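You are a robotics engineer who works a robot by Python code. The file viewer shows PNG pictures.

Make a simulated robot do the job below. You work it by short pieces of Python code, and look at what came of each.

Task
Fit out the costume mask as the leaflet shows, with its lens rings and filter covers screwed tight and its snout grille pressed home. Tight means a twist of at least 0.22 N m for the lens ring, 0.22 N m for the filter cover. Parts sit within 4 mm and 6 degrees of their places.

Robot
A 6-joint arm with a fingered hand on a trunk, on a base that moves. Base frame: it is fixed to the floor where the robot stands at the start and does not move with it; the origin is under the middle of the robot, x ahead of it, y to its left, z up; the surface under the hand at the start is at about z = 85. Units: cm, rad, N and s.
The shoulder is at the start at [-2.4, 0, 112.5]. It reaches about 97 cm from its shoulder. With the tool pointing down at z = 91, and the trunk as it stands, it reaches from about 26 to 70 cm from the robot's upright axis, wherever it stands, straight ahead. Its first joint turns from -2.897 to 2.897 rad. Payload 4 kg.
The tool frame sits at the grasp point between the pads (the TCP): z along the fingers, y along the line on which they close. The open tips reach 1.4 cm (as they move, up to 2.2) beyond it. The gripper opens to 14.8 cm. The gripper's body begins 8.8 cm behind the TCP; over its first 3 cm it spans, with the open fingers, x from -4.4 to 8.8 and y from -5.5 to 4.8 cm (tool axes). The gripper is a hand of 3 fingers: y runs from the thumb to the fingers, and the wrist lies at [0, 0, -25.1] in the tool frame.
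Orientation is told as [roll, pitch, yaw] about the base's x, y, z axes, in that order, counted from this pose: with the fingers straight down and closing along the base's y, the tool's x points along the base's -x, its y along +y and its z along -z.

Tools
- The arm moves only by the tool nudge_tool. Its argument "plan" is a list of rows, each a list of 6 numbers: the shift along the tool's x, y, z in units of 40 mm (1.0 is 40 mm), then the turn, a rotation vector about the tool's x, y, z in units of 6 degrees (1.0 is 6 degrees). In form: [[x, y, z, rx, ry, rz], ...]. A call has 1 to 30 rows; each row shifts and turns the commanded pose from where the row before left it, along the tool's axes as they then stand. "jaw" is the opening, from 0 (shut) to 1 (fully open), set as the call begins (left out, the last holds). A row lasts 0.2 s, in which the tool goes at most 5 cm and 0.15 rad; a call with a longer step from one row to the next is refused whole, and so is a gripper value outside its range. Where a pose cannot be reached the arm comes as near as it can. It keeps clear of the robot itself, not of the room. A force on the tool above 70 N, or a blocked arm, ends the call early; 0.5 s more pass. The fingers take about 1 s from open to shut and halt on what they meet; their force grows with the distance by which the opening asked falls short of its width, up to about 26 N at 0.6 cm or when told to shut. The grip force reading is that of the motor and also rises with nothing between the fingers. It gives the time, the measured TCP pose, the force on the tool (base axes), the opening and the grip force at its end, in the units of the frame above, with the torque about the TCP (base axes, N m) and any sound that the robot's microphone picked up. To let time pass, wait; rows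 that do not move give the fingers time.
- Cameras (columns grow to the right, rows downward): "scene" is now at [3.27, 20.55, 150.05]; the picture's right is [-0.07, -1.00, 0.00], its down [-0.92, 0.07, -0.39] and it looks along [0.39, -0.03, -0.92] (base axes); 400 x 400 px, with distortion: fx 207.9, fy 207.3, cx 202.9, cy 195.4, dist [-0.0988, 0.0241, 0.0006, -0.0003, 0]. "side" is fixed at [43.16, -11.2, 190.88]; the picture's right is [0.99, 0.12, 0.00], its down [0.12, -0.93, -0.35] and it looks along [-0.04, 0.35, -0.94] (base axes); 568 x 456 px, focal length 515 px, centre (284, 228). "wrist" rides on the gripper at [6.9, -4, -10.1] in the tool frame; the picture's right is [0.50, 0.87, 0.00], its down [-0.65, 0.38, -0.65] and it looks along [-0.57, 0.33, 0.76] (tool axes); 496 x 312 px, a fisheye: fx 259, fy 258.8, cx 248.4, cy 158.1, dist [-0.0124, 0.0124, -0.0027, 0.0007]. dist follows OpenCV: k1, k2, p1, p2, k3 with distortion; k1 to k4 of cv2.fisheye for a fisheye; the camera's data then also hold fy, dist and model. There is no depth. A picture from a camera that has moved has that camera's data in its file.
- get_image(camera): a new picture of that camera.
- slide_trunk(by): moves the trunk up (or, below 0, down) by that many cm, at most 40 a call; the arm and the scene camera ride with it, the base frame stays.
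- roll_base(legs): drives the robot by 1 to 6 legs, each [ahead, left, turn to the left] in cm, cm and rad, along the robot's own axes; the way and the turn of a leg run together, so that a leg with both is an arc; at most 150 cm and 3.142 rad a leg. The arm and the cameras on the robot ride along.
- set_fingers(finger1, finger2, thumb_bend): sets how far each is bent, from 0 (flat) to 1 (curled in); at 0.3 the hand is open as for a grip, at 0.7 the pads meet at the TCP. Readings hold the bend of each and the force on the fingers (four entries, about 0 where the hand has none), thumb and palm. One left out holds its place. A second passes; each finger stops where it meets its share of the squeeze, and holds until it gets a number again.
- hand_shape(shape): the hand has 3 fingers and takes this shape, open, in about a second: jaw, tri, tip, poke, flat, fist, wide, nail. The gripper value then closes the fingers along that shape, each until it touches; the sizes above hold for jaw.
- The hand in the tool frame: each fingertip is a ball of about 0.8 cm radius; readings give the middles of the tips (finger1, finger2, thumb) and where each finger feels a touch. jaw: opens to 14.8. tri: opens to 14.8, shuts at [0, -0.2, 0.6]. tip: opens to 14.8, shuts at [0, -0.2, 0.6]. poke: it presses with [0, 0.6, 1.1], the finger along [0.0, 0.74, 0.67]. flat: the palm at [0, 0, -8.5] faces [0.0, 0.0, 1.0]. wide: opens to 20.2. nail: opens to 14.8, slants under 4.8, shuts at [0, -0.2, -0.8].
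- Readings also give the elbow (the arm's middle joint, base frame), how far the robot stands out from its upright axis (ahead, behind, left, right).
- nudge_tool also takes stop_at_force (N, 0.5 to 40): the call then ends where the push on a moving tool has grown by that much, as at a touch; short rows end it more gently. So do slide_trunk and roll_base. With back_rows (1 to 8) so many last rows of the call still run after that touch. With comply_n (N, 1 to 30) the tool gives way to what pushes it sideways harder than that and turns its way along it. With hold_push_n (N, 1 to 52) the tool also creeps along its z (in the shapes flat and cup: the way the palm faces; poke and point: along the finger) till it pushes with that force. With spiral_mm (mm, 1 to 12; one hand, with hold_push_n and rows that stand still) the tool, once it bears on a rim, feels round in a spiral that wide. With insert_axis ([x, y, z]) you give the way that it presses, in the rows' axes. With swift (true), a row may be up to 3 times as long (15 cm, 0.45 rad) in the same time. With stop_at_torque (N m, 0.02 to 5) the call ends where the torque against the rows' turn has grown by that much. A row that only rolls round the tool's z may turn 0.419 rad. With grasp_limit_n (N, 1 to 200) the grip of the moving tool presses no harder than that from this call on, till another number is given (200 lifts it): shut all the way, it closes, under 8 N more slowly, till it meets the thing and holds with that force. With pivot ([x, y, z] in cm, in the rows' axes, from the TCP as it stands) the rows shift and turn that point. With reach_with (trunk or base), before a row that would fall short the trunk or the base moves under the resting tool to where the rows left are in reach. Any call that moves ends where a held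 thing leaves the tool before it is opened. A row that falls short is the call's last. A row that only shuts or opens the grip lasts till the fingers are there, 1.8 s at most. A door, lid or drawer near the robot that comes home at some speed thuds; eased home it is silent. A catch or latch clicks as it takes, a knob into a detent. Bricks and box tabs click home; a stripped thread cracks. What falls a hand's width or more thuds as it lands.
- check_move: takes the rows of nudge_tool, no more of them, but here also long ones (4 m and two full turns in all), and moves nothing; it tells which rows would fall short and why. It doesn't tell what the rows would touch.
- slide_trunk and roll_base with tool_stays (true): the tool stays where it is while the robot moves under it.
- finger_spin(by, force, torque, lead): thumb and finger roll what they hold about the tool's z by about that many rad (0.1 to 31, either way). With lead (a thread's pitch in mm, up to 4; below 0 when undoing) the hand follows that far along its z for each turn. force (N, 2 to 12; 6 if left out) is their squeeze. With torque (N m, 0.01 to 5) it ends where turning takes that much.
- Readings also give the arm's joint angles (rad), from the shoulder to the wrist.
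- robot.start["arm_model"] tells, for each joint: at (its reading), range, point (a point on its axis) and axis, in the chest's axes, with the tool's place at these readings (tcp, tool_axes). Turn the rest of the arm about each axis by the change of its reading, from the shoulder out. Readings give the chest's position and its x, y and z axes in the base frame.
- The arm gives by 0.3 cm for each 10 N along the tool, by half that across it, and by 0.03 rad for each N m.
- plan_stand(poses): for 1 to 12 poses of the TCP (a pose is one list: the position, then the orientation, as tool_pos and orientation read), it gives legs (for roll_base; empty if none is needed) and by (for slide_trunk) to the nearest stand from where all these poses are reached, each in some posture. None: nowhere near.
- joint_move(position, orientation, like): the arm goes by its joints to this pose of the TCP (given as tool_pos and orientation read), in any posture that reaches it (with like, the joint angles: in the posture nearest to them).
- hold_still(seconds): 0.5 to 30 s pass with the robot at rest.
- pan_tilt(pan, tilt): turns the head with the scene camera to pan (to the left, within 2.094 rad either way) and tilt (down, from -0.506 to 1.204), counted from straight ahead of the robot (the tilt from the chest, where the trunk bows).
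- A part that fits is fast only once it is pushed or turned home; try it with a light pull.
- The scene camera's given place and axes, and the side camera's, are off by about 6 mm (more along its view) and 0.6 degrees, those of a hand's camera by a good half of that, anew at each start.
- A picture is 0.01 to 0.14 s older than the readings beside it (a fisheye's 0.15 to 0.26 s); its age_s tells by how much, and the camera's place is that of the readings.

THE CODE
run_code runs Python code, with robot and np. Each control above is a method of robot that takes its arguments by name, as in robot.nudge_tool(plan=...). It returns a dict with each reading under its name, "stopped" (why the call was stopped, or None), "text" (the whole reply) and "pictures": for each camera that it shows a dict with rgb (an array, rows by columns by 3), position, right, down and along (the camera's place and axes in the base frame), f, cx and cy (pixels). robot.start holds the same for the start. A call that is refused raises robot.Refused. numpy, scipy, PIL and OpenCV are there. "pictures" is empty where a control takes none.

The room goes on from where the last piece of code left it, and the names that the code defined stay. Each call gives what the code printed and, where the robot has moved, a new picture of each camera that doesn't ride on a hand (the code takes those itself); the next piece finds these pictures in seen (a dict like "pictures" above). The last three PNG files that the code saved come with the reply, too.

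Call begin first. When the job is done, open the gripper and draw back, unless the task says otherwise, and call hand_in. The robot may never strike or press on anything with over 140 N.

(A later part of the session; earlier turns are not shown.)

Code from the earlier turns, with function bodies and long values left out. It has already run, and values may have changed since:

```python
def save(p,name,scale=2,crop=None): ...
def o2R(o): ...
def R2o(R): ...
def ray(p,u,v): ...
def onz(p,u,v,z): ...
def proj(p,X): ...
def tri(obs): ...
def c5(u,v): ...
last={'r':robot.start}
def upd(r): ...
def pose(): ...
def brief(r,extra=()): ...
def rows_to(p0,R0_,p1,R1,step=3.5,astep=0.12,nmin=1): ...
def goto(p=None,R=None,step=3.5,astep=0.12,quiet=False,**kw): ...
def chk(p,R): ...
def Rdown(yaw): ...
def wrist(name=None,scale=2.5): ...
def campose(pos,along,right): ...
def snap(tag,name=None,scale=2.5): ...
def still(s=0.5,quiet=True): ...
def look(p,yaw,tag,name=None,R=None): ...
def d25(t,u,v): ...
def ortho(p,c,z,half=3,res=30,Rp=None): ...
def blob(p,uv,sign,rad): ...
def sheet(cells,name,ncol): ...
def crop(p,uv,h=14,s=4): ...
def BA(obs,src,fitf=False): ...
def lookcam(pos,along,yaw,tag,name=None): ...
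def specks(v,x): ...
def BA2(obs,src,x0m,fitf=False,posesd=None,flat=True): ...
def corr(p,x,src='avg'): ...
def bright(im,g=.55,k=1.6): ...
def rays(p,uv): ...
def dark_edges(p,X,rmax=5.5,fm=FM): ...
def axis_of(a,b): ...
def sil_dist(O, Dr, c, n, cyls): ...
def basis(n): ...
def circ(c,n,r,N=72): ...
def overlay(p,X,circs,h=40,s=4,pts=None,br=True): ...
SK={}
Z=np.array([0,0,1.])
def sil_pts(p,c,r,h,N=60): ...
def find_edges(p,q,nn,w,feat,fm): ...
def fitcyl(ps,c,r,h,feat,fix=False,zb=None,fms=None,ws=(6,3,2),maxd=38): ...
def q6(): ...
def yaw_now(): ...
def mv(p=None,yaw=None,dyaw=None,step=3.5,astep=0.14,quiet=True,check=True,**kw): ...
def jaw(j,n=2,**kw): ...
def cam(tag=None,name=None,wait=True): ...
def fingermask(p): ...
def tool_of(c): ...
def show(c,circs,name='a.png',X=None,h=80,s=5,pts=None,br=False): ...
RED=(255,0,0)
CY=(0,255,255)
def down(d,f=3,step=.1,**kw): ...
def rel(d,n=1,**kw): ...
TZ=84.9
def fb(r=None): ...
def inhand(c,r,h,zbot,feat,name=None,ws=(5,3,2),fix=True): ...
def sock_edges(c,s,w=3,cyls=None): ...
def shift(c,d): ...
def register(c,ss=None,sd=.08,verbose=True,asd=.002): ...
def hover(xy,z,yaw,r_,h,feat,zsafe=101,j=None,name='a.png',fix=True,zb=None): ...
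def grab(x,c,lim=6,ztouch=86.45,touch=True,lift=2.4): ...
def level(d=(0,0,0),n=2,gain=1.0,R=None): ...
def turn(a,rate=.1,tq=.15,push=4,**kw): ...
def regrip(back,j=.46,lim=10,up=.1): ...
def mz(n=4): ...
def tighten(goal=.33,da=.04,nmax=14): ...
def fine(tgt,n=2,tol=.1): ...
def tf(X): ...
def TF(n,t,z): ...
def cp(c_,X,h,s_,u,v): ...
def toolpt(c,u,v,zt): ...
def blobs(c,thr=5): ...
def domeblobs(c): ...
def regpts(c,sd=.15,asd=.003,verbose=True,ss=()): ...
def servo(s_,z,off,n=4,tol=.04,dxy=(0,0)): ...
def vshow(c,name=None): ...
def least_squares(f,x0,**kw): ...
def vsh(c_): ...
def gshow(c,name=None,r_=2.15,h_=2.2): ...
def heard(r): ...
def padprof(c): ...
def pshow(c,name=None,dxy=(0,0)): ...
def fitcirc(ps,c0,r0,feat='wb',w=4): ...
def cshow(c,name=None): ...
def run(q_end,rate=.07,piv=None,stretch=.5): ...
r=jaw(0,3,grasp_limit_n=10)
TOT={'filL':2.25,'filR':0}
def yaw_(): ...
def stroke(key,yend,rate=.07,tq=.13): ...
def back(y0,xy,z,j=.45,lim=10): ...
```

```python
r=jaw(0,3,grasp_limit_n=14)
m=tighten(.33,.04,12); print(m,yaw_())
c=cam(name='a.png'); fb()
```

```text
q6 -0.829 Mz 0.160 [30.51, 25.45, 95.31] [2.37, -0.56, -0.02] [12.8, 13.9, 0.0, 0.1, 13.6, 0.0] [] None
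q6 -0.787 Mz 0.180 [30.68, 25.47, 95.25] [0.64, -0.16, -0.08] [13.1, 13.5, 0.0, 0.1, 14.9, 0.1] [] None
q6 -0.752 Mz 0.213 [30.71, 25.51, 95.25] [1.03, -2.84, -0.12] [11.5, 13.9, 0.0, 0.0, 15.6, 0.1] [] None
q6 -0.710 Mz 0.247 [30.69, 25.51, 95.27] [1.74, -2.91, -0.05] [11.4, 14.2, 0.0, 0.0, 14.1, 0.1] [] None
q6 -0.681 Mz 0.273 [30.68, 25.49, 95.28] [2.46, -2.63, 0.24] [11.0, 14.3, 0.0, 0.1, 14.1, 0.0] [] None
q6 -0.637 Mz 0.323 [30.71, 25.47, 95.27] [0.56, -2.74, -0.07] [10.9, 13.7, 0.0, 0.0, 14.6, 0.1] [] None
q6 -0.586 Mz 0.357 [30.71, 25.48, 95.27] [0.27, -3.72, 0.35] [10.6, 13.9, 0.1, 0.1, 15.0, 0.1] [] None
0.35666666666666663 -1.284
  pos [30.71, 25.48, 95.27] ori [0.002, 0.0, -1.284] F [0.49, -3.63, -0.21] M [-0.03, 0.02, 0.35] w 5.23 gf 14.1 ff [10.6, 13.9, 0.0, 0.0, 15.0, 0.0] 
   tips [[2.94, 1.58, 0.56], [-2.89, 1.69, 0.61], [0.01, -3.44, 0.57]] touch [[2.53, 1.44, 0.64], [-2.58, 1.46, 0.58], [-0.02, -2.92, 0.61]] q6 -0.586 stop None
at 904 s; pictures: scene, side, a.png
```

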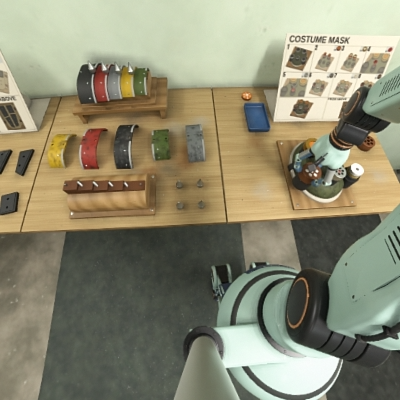

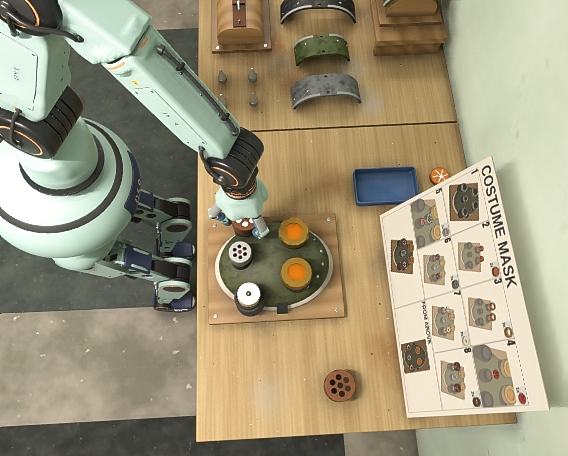

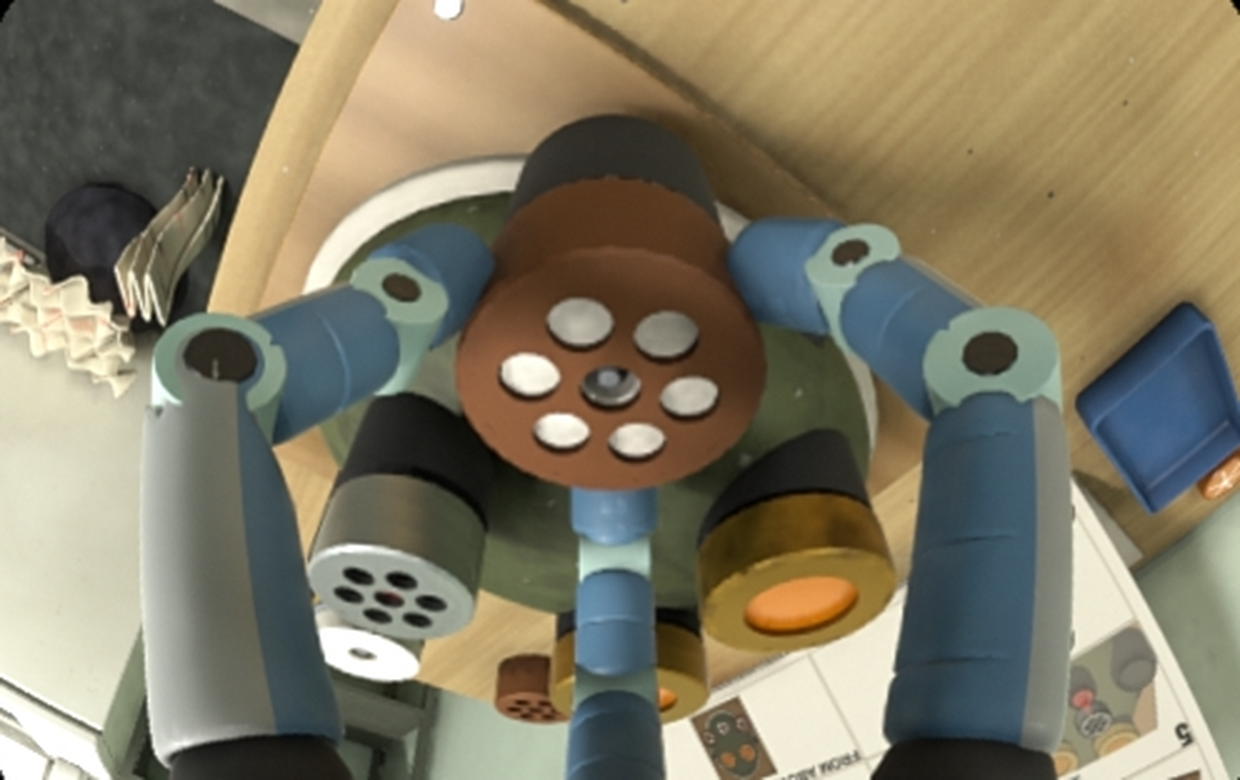

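```python
r=jaw(.46,4,grasp_limit_n=10); fb(); print(heard(r))
r=rel([0,0,3],5,stop_at_force=3); print(heard(r),r['stopped'])
r=mv([30.7,25.45,103]); print(heard(r))
r=mv([47,2,103],-1.24,jaw=.52)
r=mv([51.5,-2.2,97],-1.24)
x,c=hover([53.05,-3.8],91.5,-1.24,2.95,3.1,'brown',zsafe=95,j=.52); fb()
```

```text
pos [30.68, 25.59, 95.21] ori [0.004, 0.001, -1.293] F [0.22, -1.1, -0.05] M [-0.01, 0.01, -0.03] w 6.82 gf 0.1 ff [0.0, 0.0, 0.1, 0.0, 0.1, 0.0] 
   tips [[3.62, 2.05, 0.59], [-3.68, 2.06, 0.57], [0.03, -4.22, 0.65]] touch None q6 -0.576 stop None 
[]
[] None
[]
fit [53.05 -3.83  2.92  3.1 ] 0.016 58 tool [53.22 -3.68 91.33] [53.2, -3.7, 91.47]
  pos [53.2, -3.7, 91.47] ori [0.001, 0.0, -1.238] F [0.0, 0.29, -0.04] M [0.02, -0.05, -0.01] w 7.63 gf 0.1 ff [0.0, 0.0, 0.0, 0.1, 0.0, 0.1] 
   tips [[3.96, 2.3, 0.61], [-3.96, 2.25, 0.66], [0.0, -4.66, 0.62]] touch None q6 -0.922 stop None
at 913 s; pictures: scene, side, a.png
```

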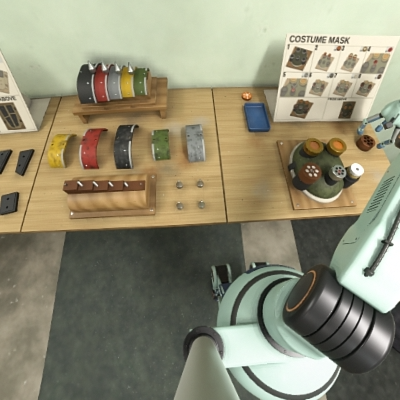

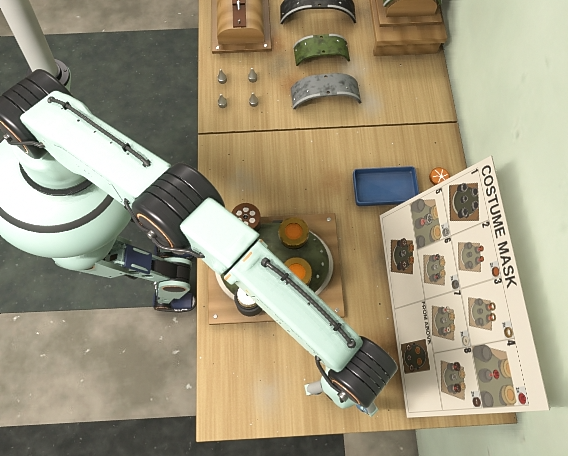

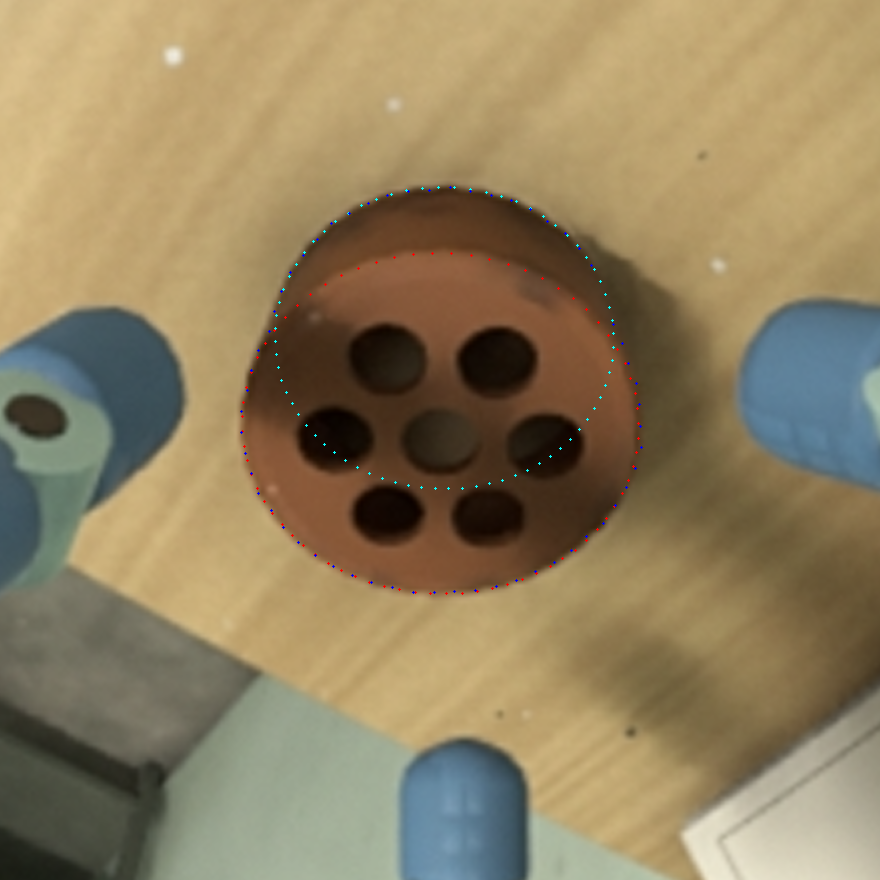

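```python
c=fine([x[0],x[1],89.5],1)
c=fine([x[0],x[1],87.9],2); fb()
r=jaw(0,4,grasp_limit_n=10); fb(); print(heard(r))
z0=last['r']['tool_pos'][2]
r=rel([0,0,3.2],4); fb()
c=cam(name='b.png')
OFF,xx,m,im=inhand(c,2.97,3.03,z0-TZ,'brown',name='a.png'); print(OFF,xx,m)
```

```text
fine [53.22 -3.68 91.45] [ 0.9   0.5  -1.24] err [-0.16 -0.15 -1.95]
  fine [52.86 -3.92 89.34] [-0.   -0.3  -1.24] err [0.19 0.09 0.16]
  fine [52.86 -3.92 89.35] [ 0.   -0.4  -1.24] err [ 0.19  0.09 -1.45]
  fine [53.22 -3.96 87.97] [ 0.8  -0.8  -1.24] err [-0.17  0.13 -0.07]
  fine [53.09 -3.73 87.95] [ 1.    0.4  -1.24] err [-0.04 -0.1  -0.05]
  pos [53.07, -3.78, 87.92] ori [0.001, 0.0, -1.238] F [-0.32, 0.18, -0.05] M [0.01, 0.0, 0.03] w 7.63 gf 0.1 ff [0.0, 0.0, 0.0, 0.0, 0.0, 0.1] 
   tips [[3.96, 2.3, 0.61], [-3.96, 2.25, 0.66], [0.0, -4.66, 0.62]] touch None q6 -0.925 stop None 
  pos [53.07, -3.78, 87.91] ori [0.001, 0.0, -1.238] F [-0.12, 0.12, 0.07] M [0.0, 0.0, -0.02] w 5.34 gf 10.0 ff [8.5, 9.3, 0.1, 0.0, 9.5, 0.0] 
   tips [[3.22, 1.8, 0.56], [-3.12, 1.96, 0.65], [-0.01, -3.31, 0.54]] touch [[2.61, 1.59, 0.5], [-2.69, 1.52, 0.56], [0.18, -2.8, 0.6]] q6 -0.925 stop None 
[]
  pos [53.04, -3.84, 90.91] ori [0.001, 0.0, -1.238] F [0.5, 0.5, -1.3] M [0.03, 0.0, 0.01] w 5.33 gf 10.1 ff [8.4, 9.1, 0.0, 0.0, 9.0, 0.0] 
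   tips [[3.22, 1.8, 0.56], [-3.12, 1.96, 0.65], [-0.01, -3.31, 0.54]] touch [[2.48, 1.64, 0.47], [-2.71, 1.5, 0.63], [0.16, -2.8, 0.65]] q6 -0.925 stop None 
[0.02 0.26 3.01] [-0.02  0.26  2.97  3.03] 0.012742854099861214
at 922 s; pictures: scene, side, b.png, a.png
```

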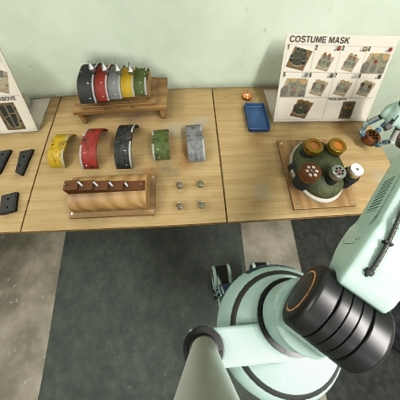

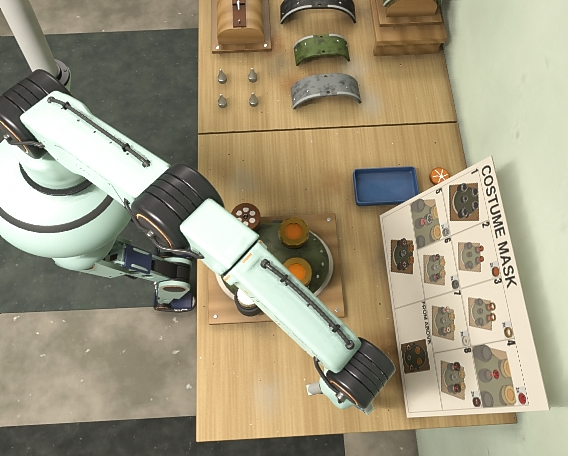

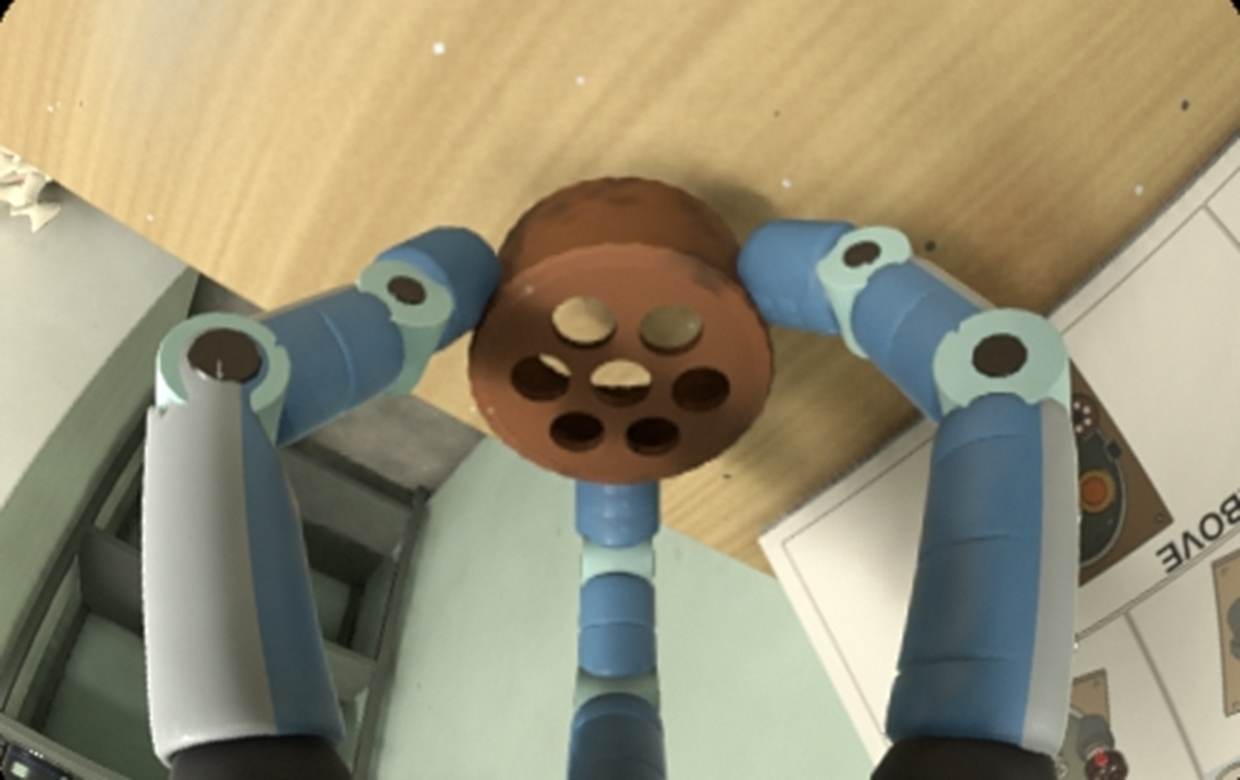

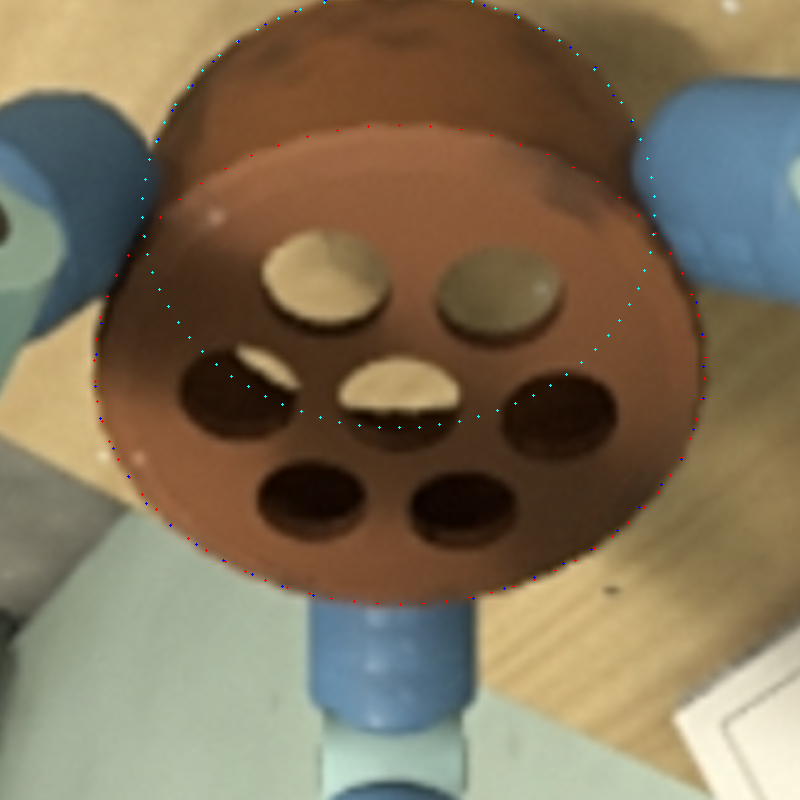

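```python
s=SK['filR']
r=mv([50.5,-1.8,97],-1.24); r=mv([46,1.5,103],-1.24)
d=Rdown(-1.24)@OFF
r=mv([s[0]-d[0],s[1]-d[1],103],-1.24)
r=mv([s[0]-d[0],s[1]-d[1],99.6],-1.24)
c=cam(); OFF,xx,m,im=inhand(c,2.97,3.03,3.01,'brown'); print(OFF,m)
c=servo('filR',99.0,OFF,4,.05)
c=cam(name='a.png'); fb()
```

```text
[0.02 0.25 3.01] 0.012599365754407841
  regpts [-0.16  0.04  0.08  0.34 -0.1   1.69] n 7 dome 5 rms 0.19
  tool [33.47  9.83 99.58] read [33.63, 9.73, 99.48] [-0.004, 0.0, -1.241] err [-0.18  0.15 -0.58]
  regpts [-0.07 -0.04  0.07  0.57 -0.12  0.72] n 7 dome 6 rms 0.16
  tool [33.16  9.98 99.  ] read [33.18, 10.06, 98.99] [-0.004, 0.0, -1.241] err [ 0.14 -0.    0.  ]
  regpts [-0.11 -0.06  0.14  0.63  1.01  0.74] n 7 dome 5 rms 0.14
  tool [33.32 10.   98.88] read [33.44, 10.04, 98.83] [-0.004, 0.0, -1.241] err [-0.02 -0.03  0.12]
  pos [33.44, 10.04, 98.83] ori [-0.004, 0.0, -1.241] F [-0.19, -0.2, -0.39] M [0.04, 0.01, 0.03] w 5.29 gf 10.3 ff [9.2, 9.2, 0.0, 0.0, 9.6, 0.0] 
   tips [[3.07, 1.83, 0.54], [-3.05, 1.75, 0.65], [-0.01, -3.31, 0.54]] touch [[2.61, 1.62, 0.52], [-2.66, 1.51, 0.56], [0.12, -2.74, 0.59]] q6 -0.963 stop None
at 930 s; pictures: scene, side, a.png
```

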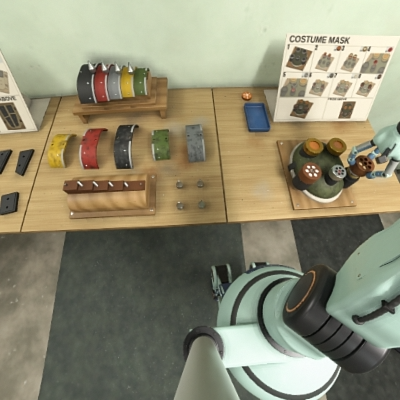

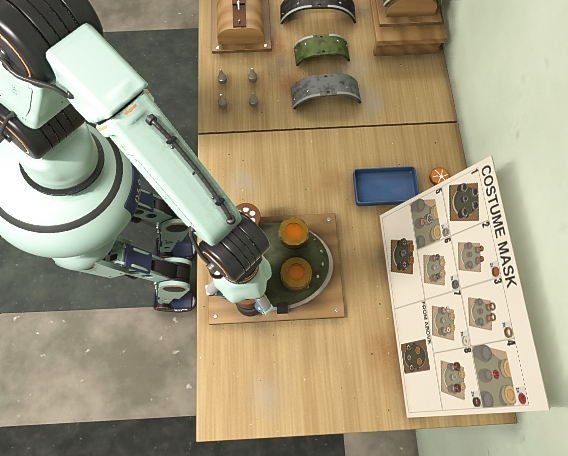

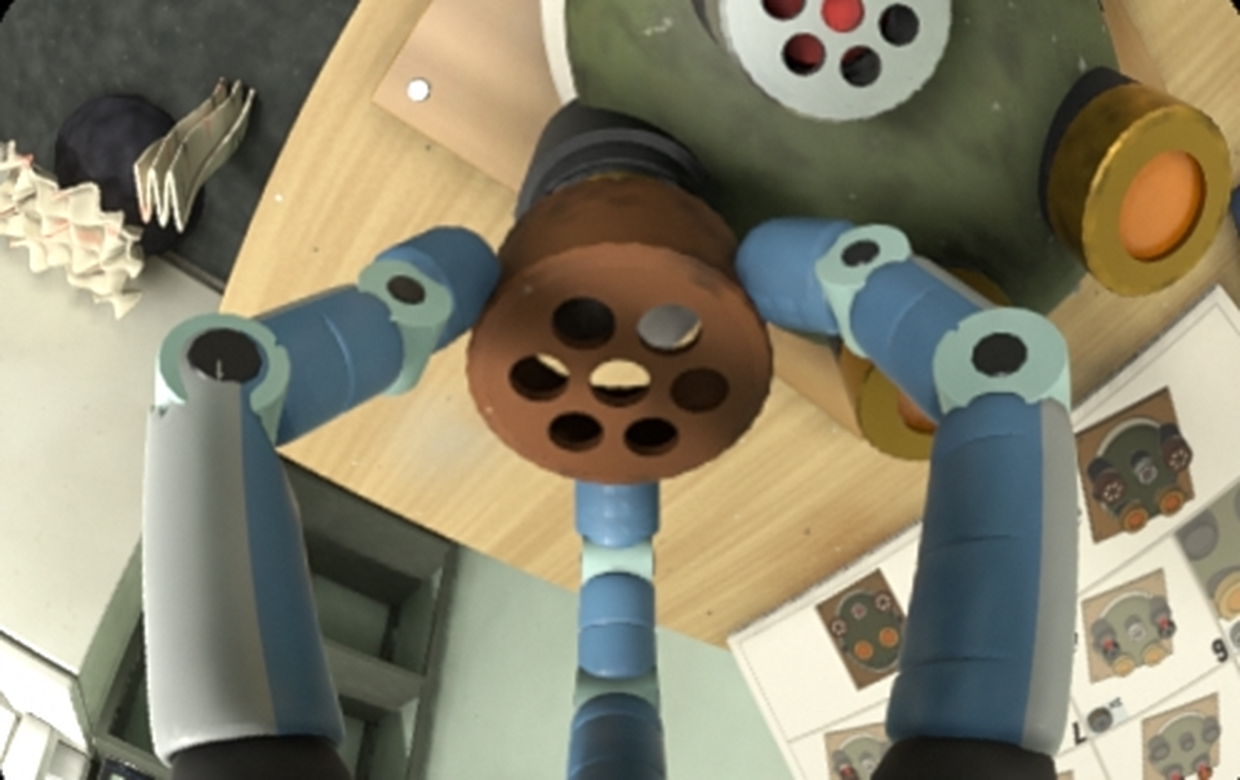

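```python
r=down(1.85,2.0,.12); fb(); print(heard(r))
if not r['stopped']:
    c=servo('filR',96.95,OFF,4,.05)
c=regpts(cam(name='b.png')); fb()
show(c,[(circ(np.r_[s[:2],s[2]],Z,s[3]),RED),(circ(tool_of(c)[0]+tool_of(c)[1]@OFF,Z,2.97),CY)],'a.png',h=110,s=4);
```

```text
pos [33.38, 9.93, 96.9] ori [-0.004, 0.0, -1.241] F [-0.3, -0.1, 0.0] M [0.0, 0.01, 0.0] w 5.28 gf 9.3 ff [8.8, 9.2, 0.1, 0.0, 9.6, 0.0] 
   tips [[3.07, 1.83, 0.54], [-3.05, 1.75, 0.65], [-0.01, -3.31, 0.54]] touch [[2.59, 1.61, 0.44], [-2.7, 1.5, 0.63], [0.08, -2.74, 0.57]] q6 -0.97 stop None 
[]
  regpts [-0.17 -0.11  0.07  0.56  0.14  2.64] n 6 dome 4 rms 0.21
  tool [33.27  9.88 96.99] read [33.38, 9.92, 96.91] [-0.004, 0.0, -1.241] err [ 0.02  0.1  -0.04]
  regpts [-0.12 -0.03 -0.01  2.87 -2.18 -0.09] n 7 dome 4 rms 0.24
  tool [33.35 10.   96.91] read [33.43, 9.94, 96.94] [-0.004, 0.0, -1.241] err [-0.06 -0.03  0.04]
  regpts [-0.08 -0.07  0.09  0.16  0.77  1.55] n 7 dome 4 rms 0.17
  tool [33.27  9.99 96.97] read [33.33, 10.05, 96.91] [-0.004, 0.0, -1.241] err [ 0.02 -0.01 -0.02]
  regpts [-0.09 -0.06  0.09  0.18  0.23  1.09] n 6 dome 4 rms 0.16
  pos [33.33, 10.05, 96.91] ori [-0.004, 0.0, -1.241] F [0.03, 0.39, -0.04] M [-0.01, 0.0, 0.0] w 5.41 gf 10.1 ff [8.1, 9.4, 0.1, 0.0, 9.2, 0.0] 
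   tips [[3.07, 1.83, 0.54], [-3.05, 1.75, 0.65], [-0.01, -3.31, 0.54]] touch [[2.43, 1.64, 0.52], [-2.72, 1.48, 0.61], [0.09, -2.86, 0.61]] q6 -0.969 stop None
at 937 s; pictures: scene, side, b.png, a.png
```

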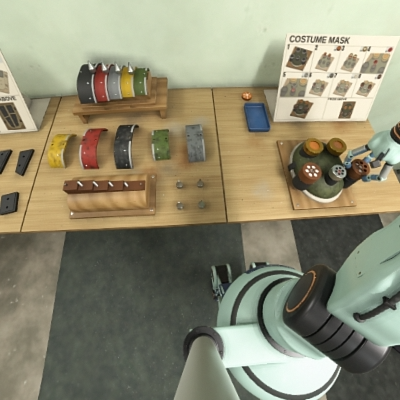

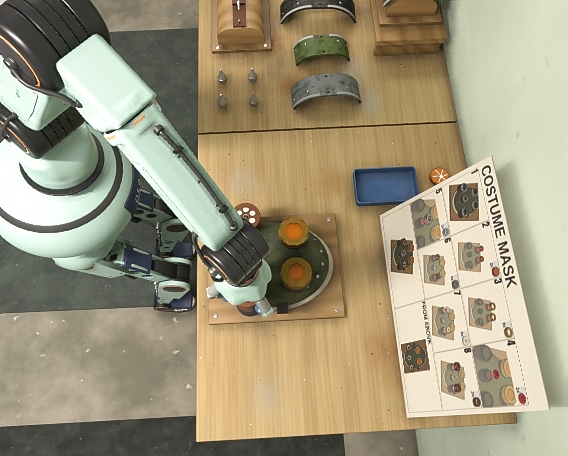

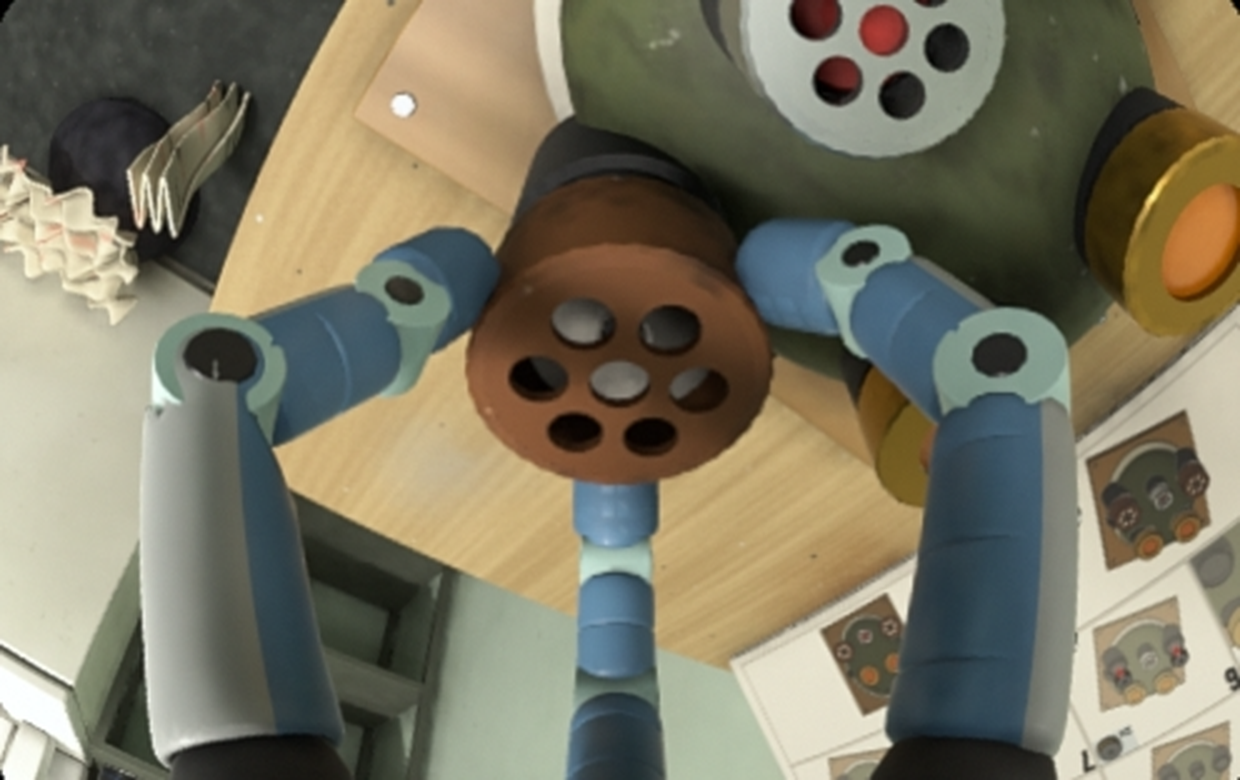

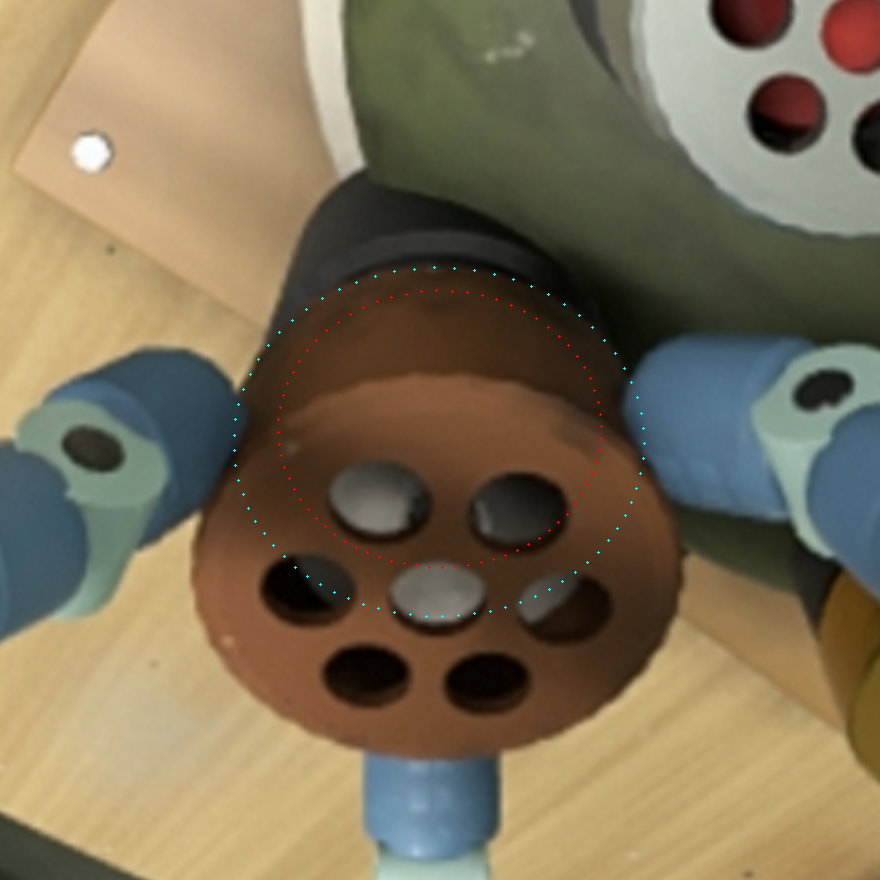

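```python
r=down(1.4,2.5,.07); fb(); print(heard(r))
r=still(1); print(r['mean force'],r['moment'])
c=regpts(cam(name='a.png')); P,R=tool_of(c); print(P, P+R@OFF-s[:3])
```

```text
pos [33.3, 10.03, 95.95] ori [-0.003, 0.0, -1.239] F [0.8, -2.1, -0.5] M [-0.04, -0.03, 0.02] w 5.38 gf 10.0 ff [8.0, 9.5, 0.0, 0.0, 8.6, 0.1] 
   tips [[2.91, 1.77, 0.51], [-3.05, 1.75, 0.65], [-0.01, -3.31, 0.54]] touch [[2.49, 1.61, 0.53], [-2.69, 1.46, 0.51], [0.06, -2.82, 0.59]] q6 -0.972 stop stopped in row 15: the force on the tool changed by as much as was asked; the commanded pose now lies on the row's line, as far along as the tool got 
[]
[2.31, -2.54, -3.02] [0.02, -0.04, 0.02]
  regpts [-0.08 -0.08  0.08  1.16 -0.13  2.18] n 6 dome 4 rms 0.19
[33.25  9.98 95.97] [-0.03  0.   -0.39]
at 942 s; pictures: scene, side, a.png
```

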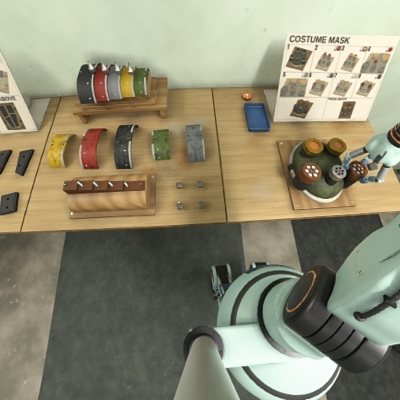

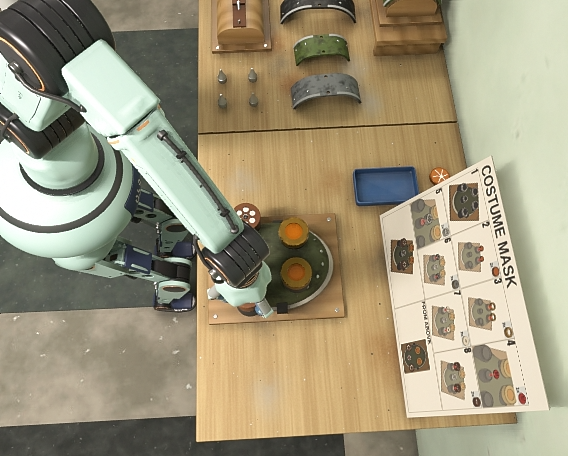

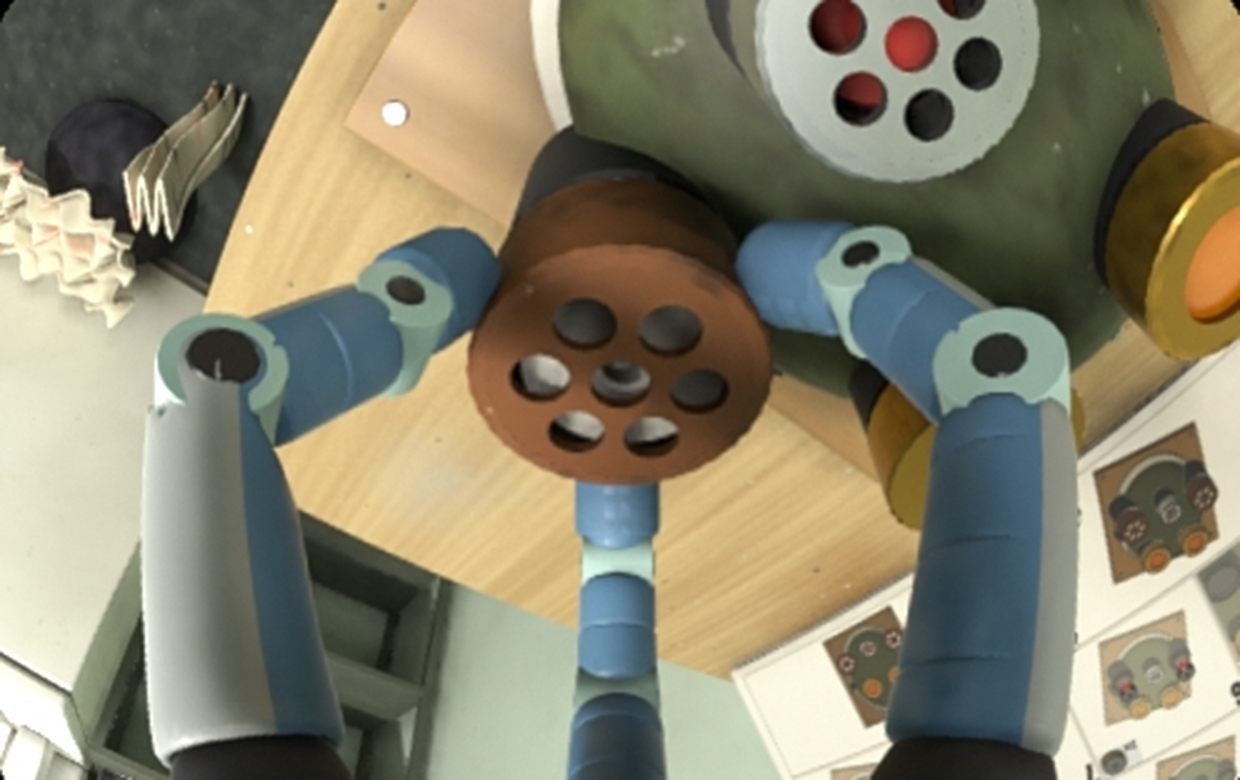

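```python
y0=yaw_()
for i in range(2):
    r=turn(.51,.06,tq=.15,push=3,pivot=[float(OFF[0]),float(OFF[1]),0.]); print(heard(r))
    if r['stopped'] or heard(r): break
TOT['filR']+=y0-yaw_()
c=regpts(cam(name='a.png')); P,R=tool_of(c); print(P, P+R@OFF-s[:3]); fb()
```

```text
q6 -0.473 pos [33.32, 10.14, 95.88] ori [0.003, -0.003, -1.742] F [3.0, -3.0, 2.1] M [-0.03, -0.01, 0.05] ff [8.8, 10.8, 0.1, 0.1, 8.7, 0.0] stop None {}
[]
q6 0.047 pos [33.31, 10.09, 95.97] ori [0.004, -0.005, -2.255] F [1.7, -2.4, 3.2] M [0.01, 0.0, 0.03] ff [8.6, 9.8, 0.0, 0.0, 8.3, 0.1] stop None {}
[]
  regpts [-0.14  0.14 -0.03  1.49 -0.03  2.15] n 2 dome 1 rms 0.08
[33.22 10.27 95.84] [-0.08  0.05 -0.52]
  pos [33.31, 10.1, 95.97] ori [0.004, -0.003, -2.257] F [1.13, -2.74, 2.11] M [-0.02, -0.01, 0.03] w 5.39 gf 10.2 ff [8.4, 9.9, 0.1, 0.0, 8.5, 0.1] 
   tips [[3.14, 1.81, 0.48], [-3.12, 1.93, 0.58], [-0.08, -3.2, 0.58]] touch [[2.53, 1.59, 0.51], [-2.73, 1.62, 0.62], [0.08, -2.72, 0.6]] q6 0.049 stop None
at 947 s; pictures: scene, side, a.png
```

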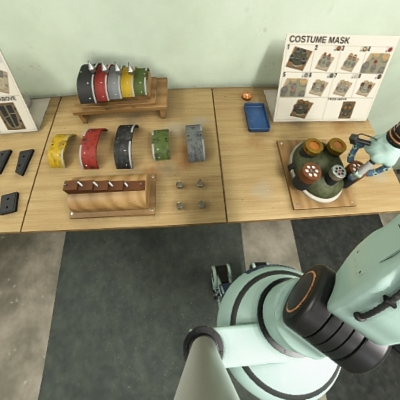

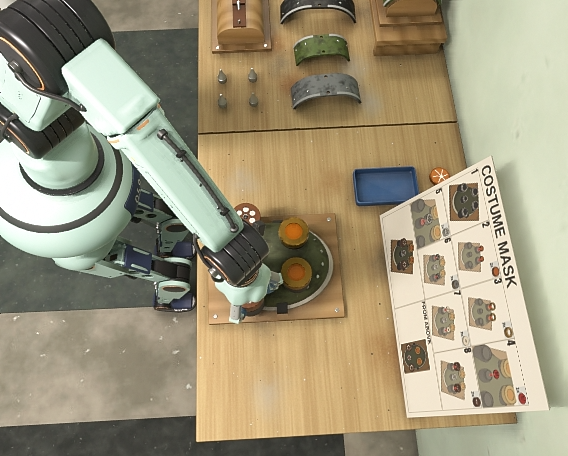

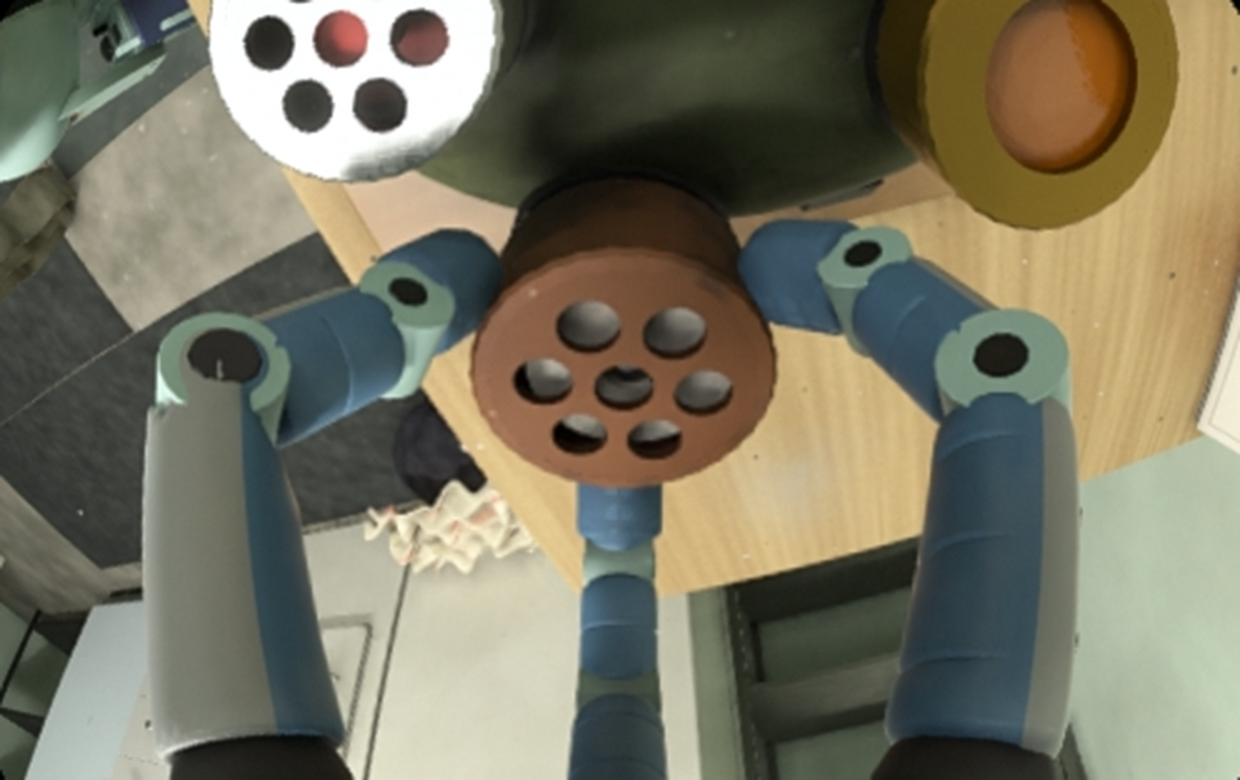

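```python
r=jaw(.46,3); fb(); print(heard(r))
r=rel(np.array([33.54,10.10,95.85])-pose()[0],2); fb()
for k in range(3):
    back(-1.24,[33.55,10.11],95.8-.05*k)
    ok=stroke('filR',-2.27,rate=.07)
    if not ok: break
c=cam(name='a.png'); fb()
```

```text
pos [33.26, 10.4, 95.74] ori [0.002, -0.003, -2.258] F [0.06, -0.87, 0.85] M [-0.01, 0.0, 0.0] w 6.91 gf 0.0 ff [0.1, 0.0, 0.0, 0.0, 0.1, 0.0] 
   tips [[3.66, 2.08, 0.45], [-3.66, 2.06, 0.63], [0.03, -4.17, 0.57]] touch None q6 0.051 stop None 
[]
  pos [33.52, 10.02, 95.84] ori [0.002, -0.003, -2.257] F [-0.1, -0.1, -0.4] M [0.01, -0.01, 0.02] w 6.91 gf 0.1 ff [0.1, 0.1, 0.0, 0.1, 0.0, 0.0] 
   tips [[3.66, 2.08, 0.45], [-3.66, 2.06, 0.63], [0.03, -4.17, 0.57]] touch None q6 0.047 stop None 
grip [33.44, 10.04, 95.77] [0.002, -0.003, -1.238] 5.37 [8.8, 8.1, 0.0, 0.1, 9.0, 0.0] [0.1, 0.8, 0.1] []
q6 -0.431 pos [33.46, 10.04, 95.78] ori [-0.004, 0.002, -1.785] F [0.2, 0.0, -2.1] M [0.01, 0.07, 0.04] ff [8.0, 8.4, 0.0, 0.0, 8.8, 0.1] stop None {}
q6 0.065 pos [33.5, 10.0, 95.77] ori [-0.002, -0.003, -2.272] F [-3.0, 1.8, -2.3] M [0.01, 0.02, 0.08] ff [7.4, 7.7, 0.0, 0.2, 10.3, 0.0] stop None {}
total 2.05
grip [33.61, 10.1, 95.82] [-0.002, -0.001, -1.242] 5.42 [8.4, 7.7, 0.0, 0.0, 8.5, 0.1] [0.5, -1.2, -0.2] []
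q6 -0.417 pos [33.5, 9.97, 95.88] ori [-0.002, 0.0, -1.794] F [0.3, -1.6, -0.1] M [0.0, 0.05, 0.04] ff [8.9, 8.7, 0.1, 0.0, 9.0, 0.0] stop None {}
q6 0.059 pos [33.46, 9.98, 95.85] ori [-0.003, 0.0, -2.27] F [-0.4, -3.6, 0.5] M [-0.01, -0.02, 0.05] ff [8.8, 9.6, 0.1, 0.0, 8.3, 0.0] stop None {}
total 3.08
grip [33.56, 10.14, 95.7] [0.0, 0.0, -1.243] 5.43 [8.0, 8.0, 0.0, 0.1, 9.2, 0.0] [-1.3, 0.4, -0.3] []
q6 -0.428 pos [33.48, 10.13, 95.62] ori [0.001, 0.001, -1.791] F [-0.4, 1.5, 0.3] M [0.03, 0.1, 0.04] ff [8.7, 9.0, 0.0, 0.0, 9.7, 0.0] stop None {}
q6 0.047 pos [33.48, 10.08, 95.6] ori [-0.002, 0.006, -2.267] F [1.9, 2.3, -0.5] M [0.06, 0.02, 0.04] ff [8.9, 8.2, 0.0, 0.1, 9.8, 0.0] stop None {}
total 4.1
  pos [33.48, 10.08, 95.6] ori [-0.003, 0.006, -2.267] F [2.02, 3.09, 0.15] M [0.09, 0.03, 0.01] w 5.48 gf 9.7 ff [8.9, 8.2, 0.0, 0.0, 10.1, 0.0] 
   tips [[3.06, 1.7, 0.6], [-3.0, 1.77, 0.5], [-0.05, -3.49, 0.7]] touch [[2.53, 1.52, 0.59], [-2.58, 1.4, 0.44], [0.11, -2.98, 0.61]] q6 0.047 stop None
at 976 s; pictures: scene, side, a.png
```

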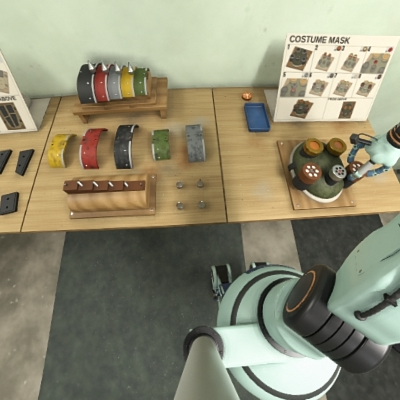

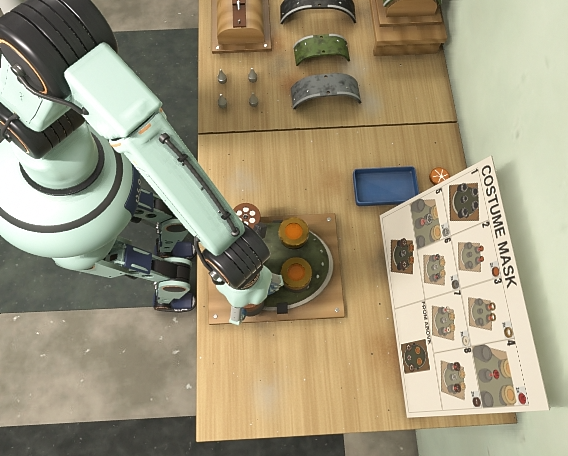

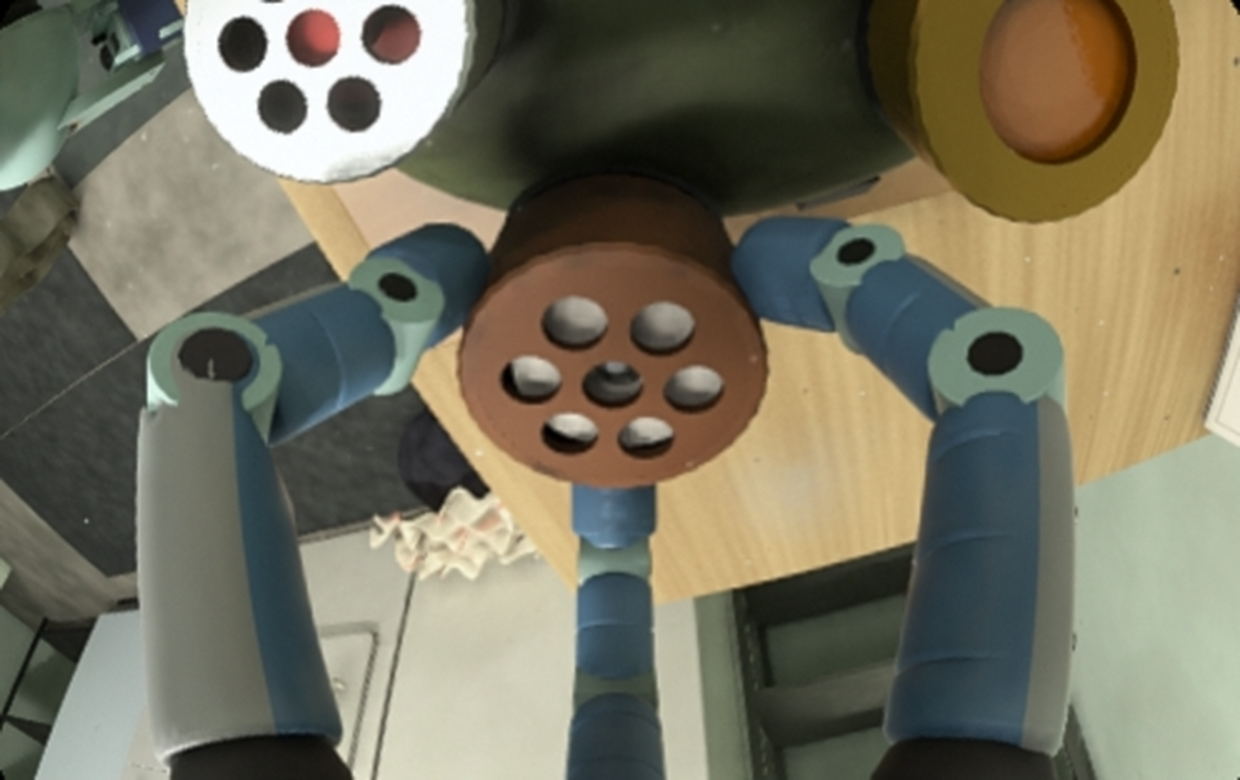

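```python
for k in range(6):
    back(-1.24,[33.53,10.10],max(95.4,95.63-.05*k))
    ok=stroke('filR',-2.27,rate=.07 if TOT['filR']<7.5 else .05)
    if not ok: break
c=cam(name='a.png'); fb()
```

```text
grip [33.43, 10.27, 95.44] [0.001, 0.003, -1.24] 5.54 [7.8, 8.5, 0.0, 0.0, 9.2, 0.0] [-1.8, 0.3, -0.6] []
q6 -0.424 pos [33.49, 10.25, 95.44] ori [0.002, -0.002, -1.784] F [2.4, 1.0, -0.2] M [0.01, 0.0, 0.06] ff [9.0, 9.2, 0.0, 0.0, 9.0, 0.0] stop None {}
q6 0.061 pos [33.59, 10.12, 95.46] ori [-0.003, 0.003, -2.278] F [3.9, -0.3, -6.1] M [-0.02, -0.01, 0.05] ff [8.6, 8.7, 0.0, 0.0, 8.5, 0.0] stop None {}
total 5.14
grip [33.47, 10.2, 95.54] [0.0, 0.002, -1.238] 5.59 [7.7, 8.1, 0.1, 0.1, 9.0, 0.1] [-0.9, 0.2, -0.3] []
q6 -0.429 pos [33.47, 10.24, 95.54] ori [0.0, 0.003, -1.789] F [0.7, -2.8, 0.0] M [-0.05, 0.0, 0.02] ff [7.8, 9.6, 0.0, 0.0, 8.8, 0.1] stop None {}
q6 0.056 pos [33.62, 10.12, 95.5] ori [-0.003, -0.002, -2.266] F [0.3, -2.8, -0.3] M [-0.07, 0.01, 0.04] ff [7.9, 9.3, 0.1, 0.0, 8.2, 0.0] stop None {}
total 6.17
grip [33.42, 10.06, 95.42] [-0.001, 0.001, -1.243] 5.58 [7.3, 8.3, 0.0, 0.0, 7.7, 0.1] [0.6, -0.1, 0.0] []
q6 -0.422 pos [33.37, 10.12, 95.42] ori [0.002, -0.002, -1.79] F [2.3, 1.2, 0.6] M [-0.01, 0.05, -0.02] ff [8.8, 8.8, 0.0, 0.1, 7.4, 0.0] stop None {}
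q6 0.066 pos [33.41, 10.14, 95.42] ori [0.001, -0.004, -2.272] F [3.1, -0.3, 0.5] M [-0.01, -0.07, 0.05] ff [8.4, 8.8, 0.0, 0.1, 7.0, 0.0] stop None {}
total 7.2
grip [33.64, 10.04, 95.45] [0.001, -0.003, -1.242] 5.62 [7.6, 8.2, 0.0, 0.1, 8.0, 0.0] [0.1, -0.8, 1.1] []
q6 -0.422 pos [33.46, 10.24, 95.43] ori [0.003, -0.001, -1.791] F [2.9, -3.0, -0.2] M [-0.05, -0.02, 0.04] ff [7.5, 9.8, 0.0, 0.1, 7.5, 0.0] stop None {}
q6 0.054 pos [33.47, 10.19, 95.42] ori [0.005, 0.0, -2.264] F [1.8, -1.8, 0.3] M [-0.03, 0.0, -0.01] ff [8.1, 9.3, 0.0, 0.0, 7.1, 0.0] stop None {}
total 8.22
grip [33.63, 10.06, 95.33] [-0.001, -0.002, -1.248] 5.61 [7.9, 8.3, 0.1, 0.0, 9.1, 0.0] [-1.3, -1.3, 0.2] []
q6 -0.417 pos [33.67, 10.03, 95.36] ori [-0.004, -0.002, -1.789] F [1.0, 0.2, -2.1] M [0.0, -0.01, 0.1] ff [8.1, 8.2, 0.0, 0.0, 8.8, 0.1] stop None {}
q6 -0.148 pos [33.66, 10.02, 95.33] ori [0.004, -0.004, -2.056] F [0.0, 1.1, -0.7] M [-0.01, 0.03, 0.17] ff [8.7, 9.6, 0.0, 0.0, 9.9, 0.0] stop stopped in row 7: the torque grew by the amount asked; the commanded pose is now the measured one {'stopped in row 7': 'the torque grew by the amount asked; the commanded pose is now the measured one'}
total 9.03
  pos [33.66, 10.02, 95.33] ori [0.001, -0.005, -2.057] F [0.62, 0.15, 0.01] M [0.02, 0.02, 0.18] w 5.53 gf 9.8 ff [8.5, 9.5, 0.0, 0.1, 9.9, 0.1] 
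   tips [[3.02, 1.68, 0.47], [-3.0, 1.86, 0.6], [0.01, -3.55, 0.59]] touch [[2.54, 1.64, 0.52], [-2.72, 1.38, 0.61], [0.08, -2.93, 0.59]] q6 -0.148 stop None
at 1025 s; pictures: scene, side, a.png
```

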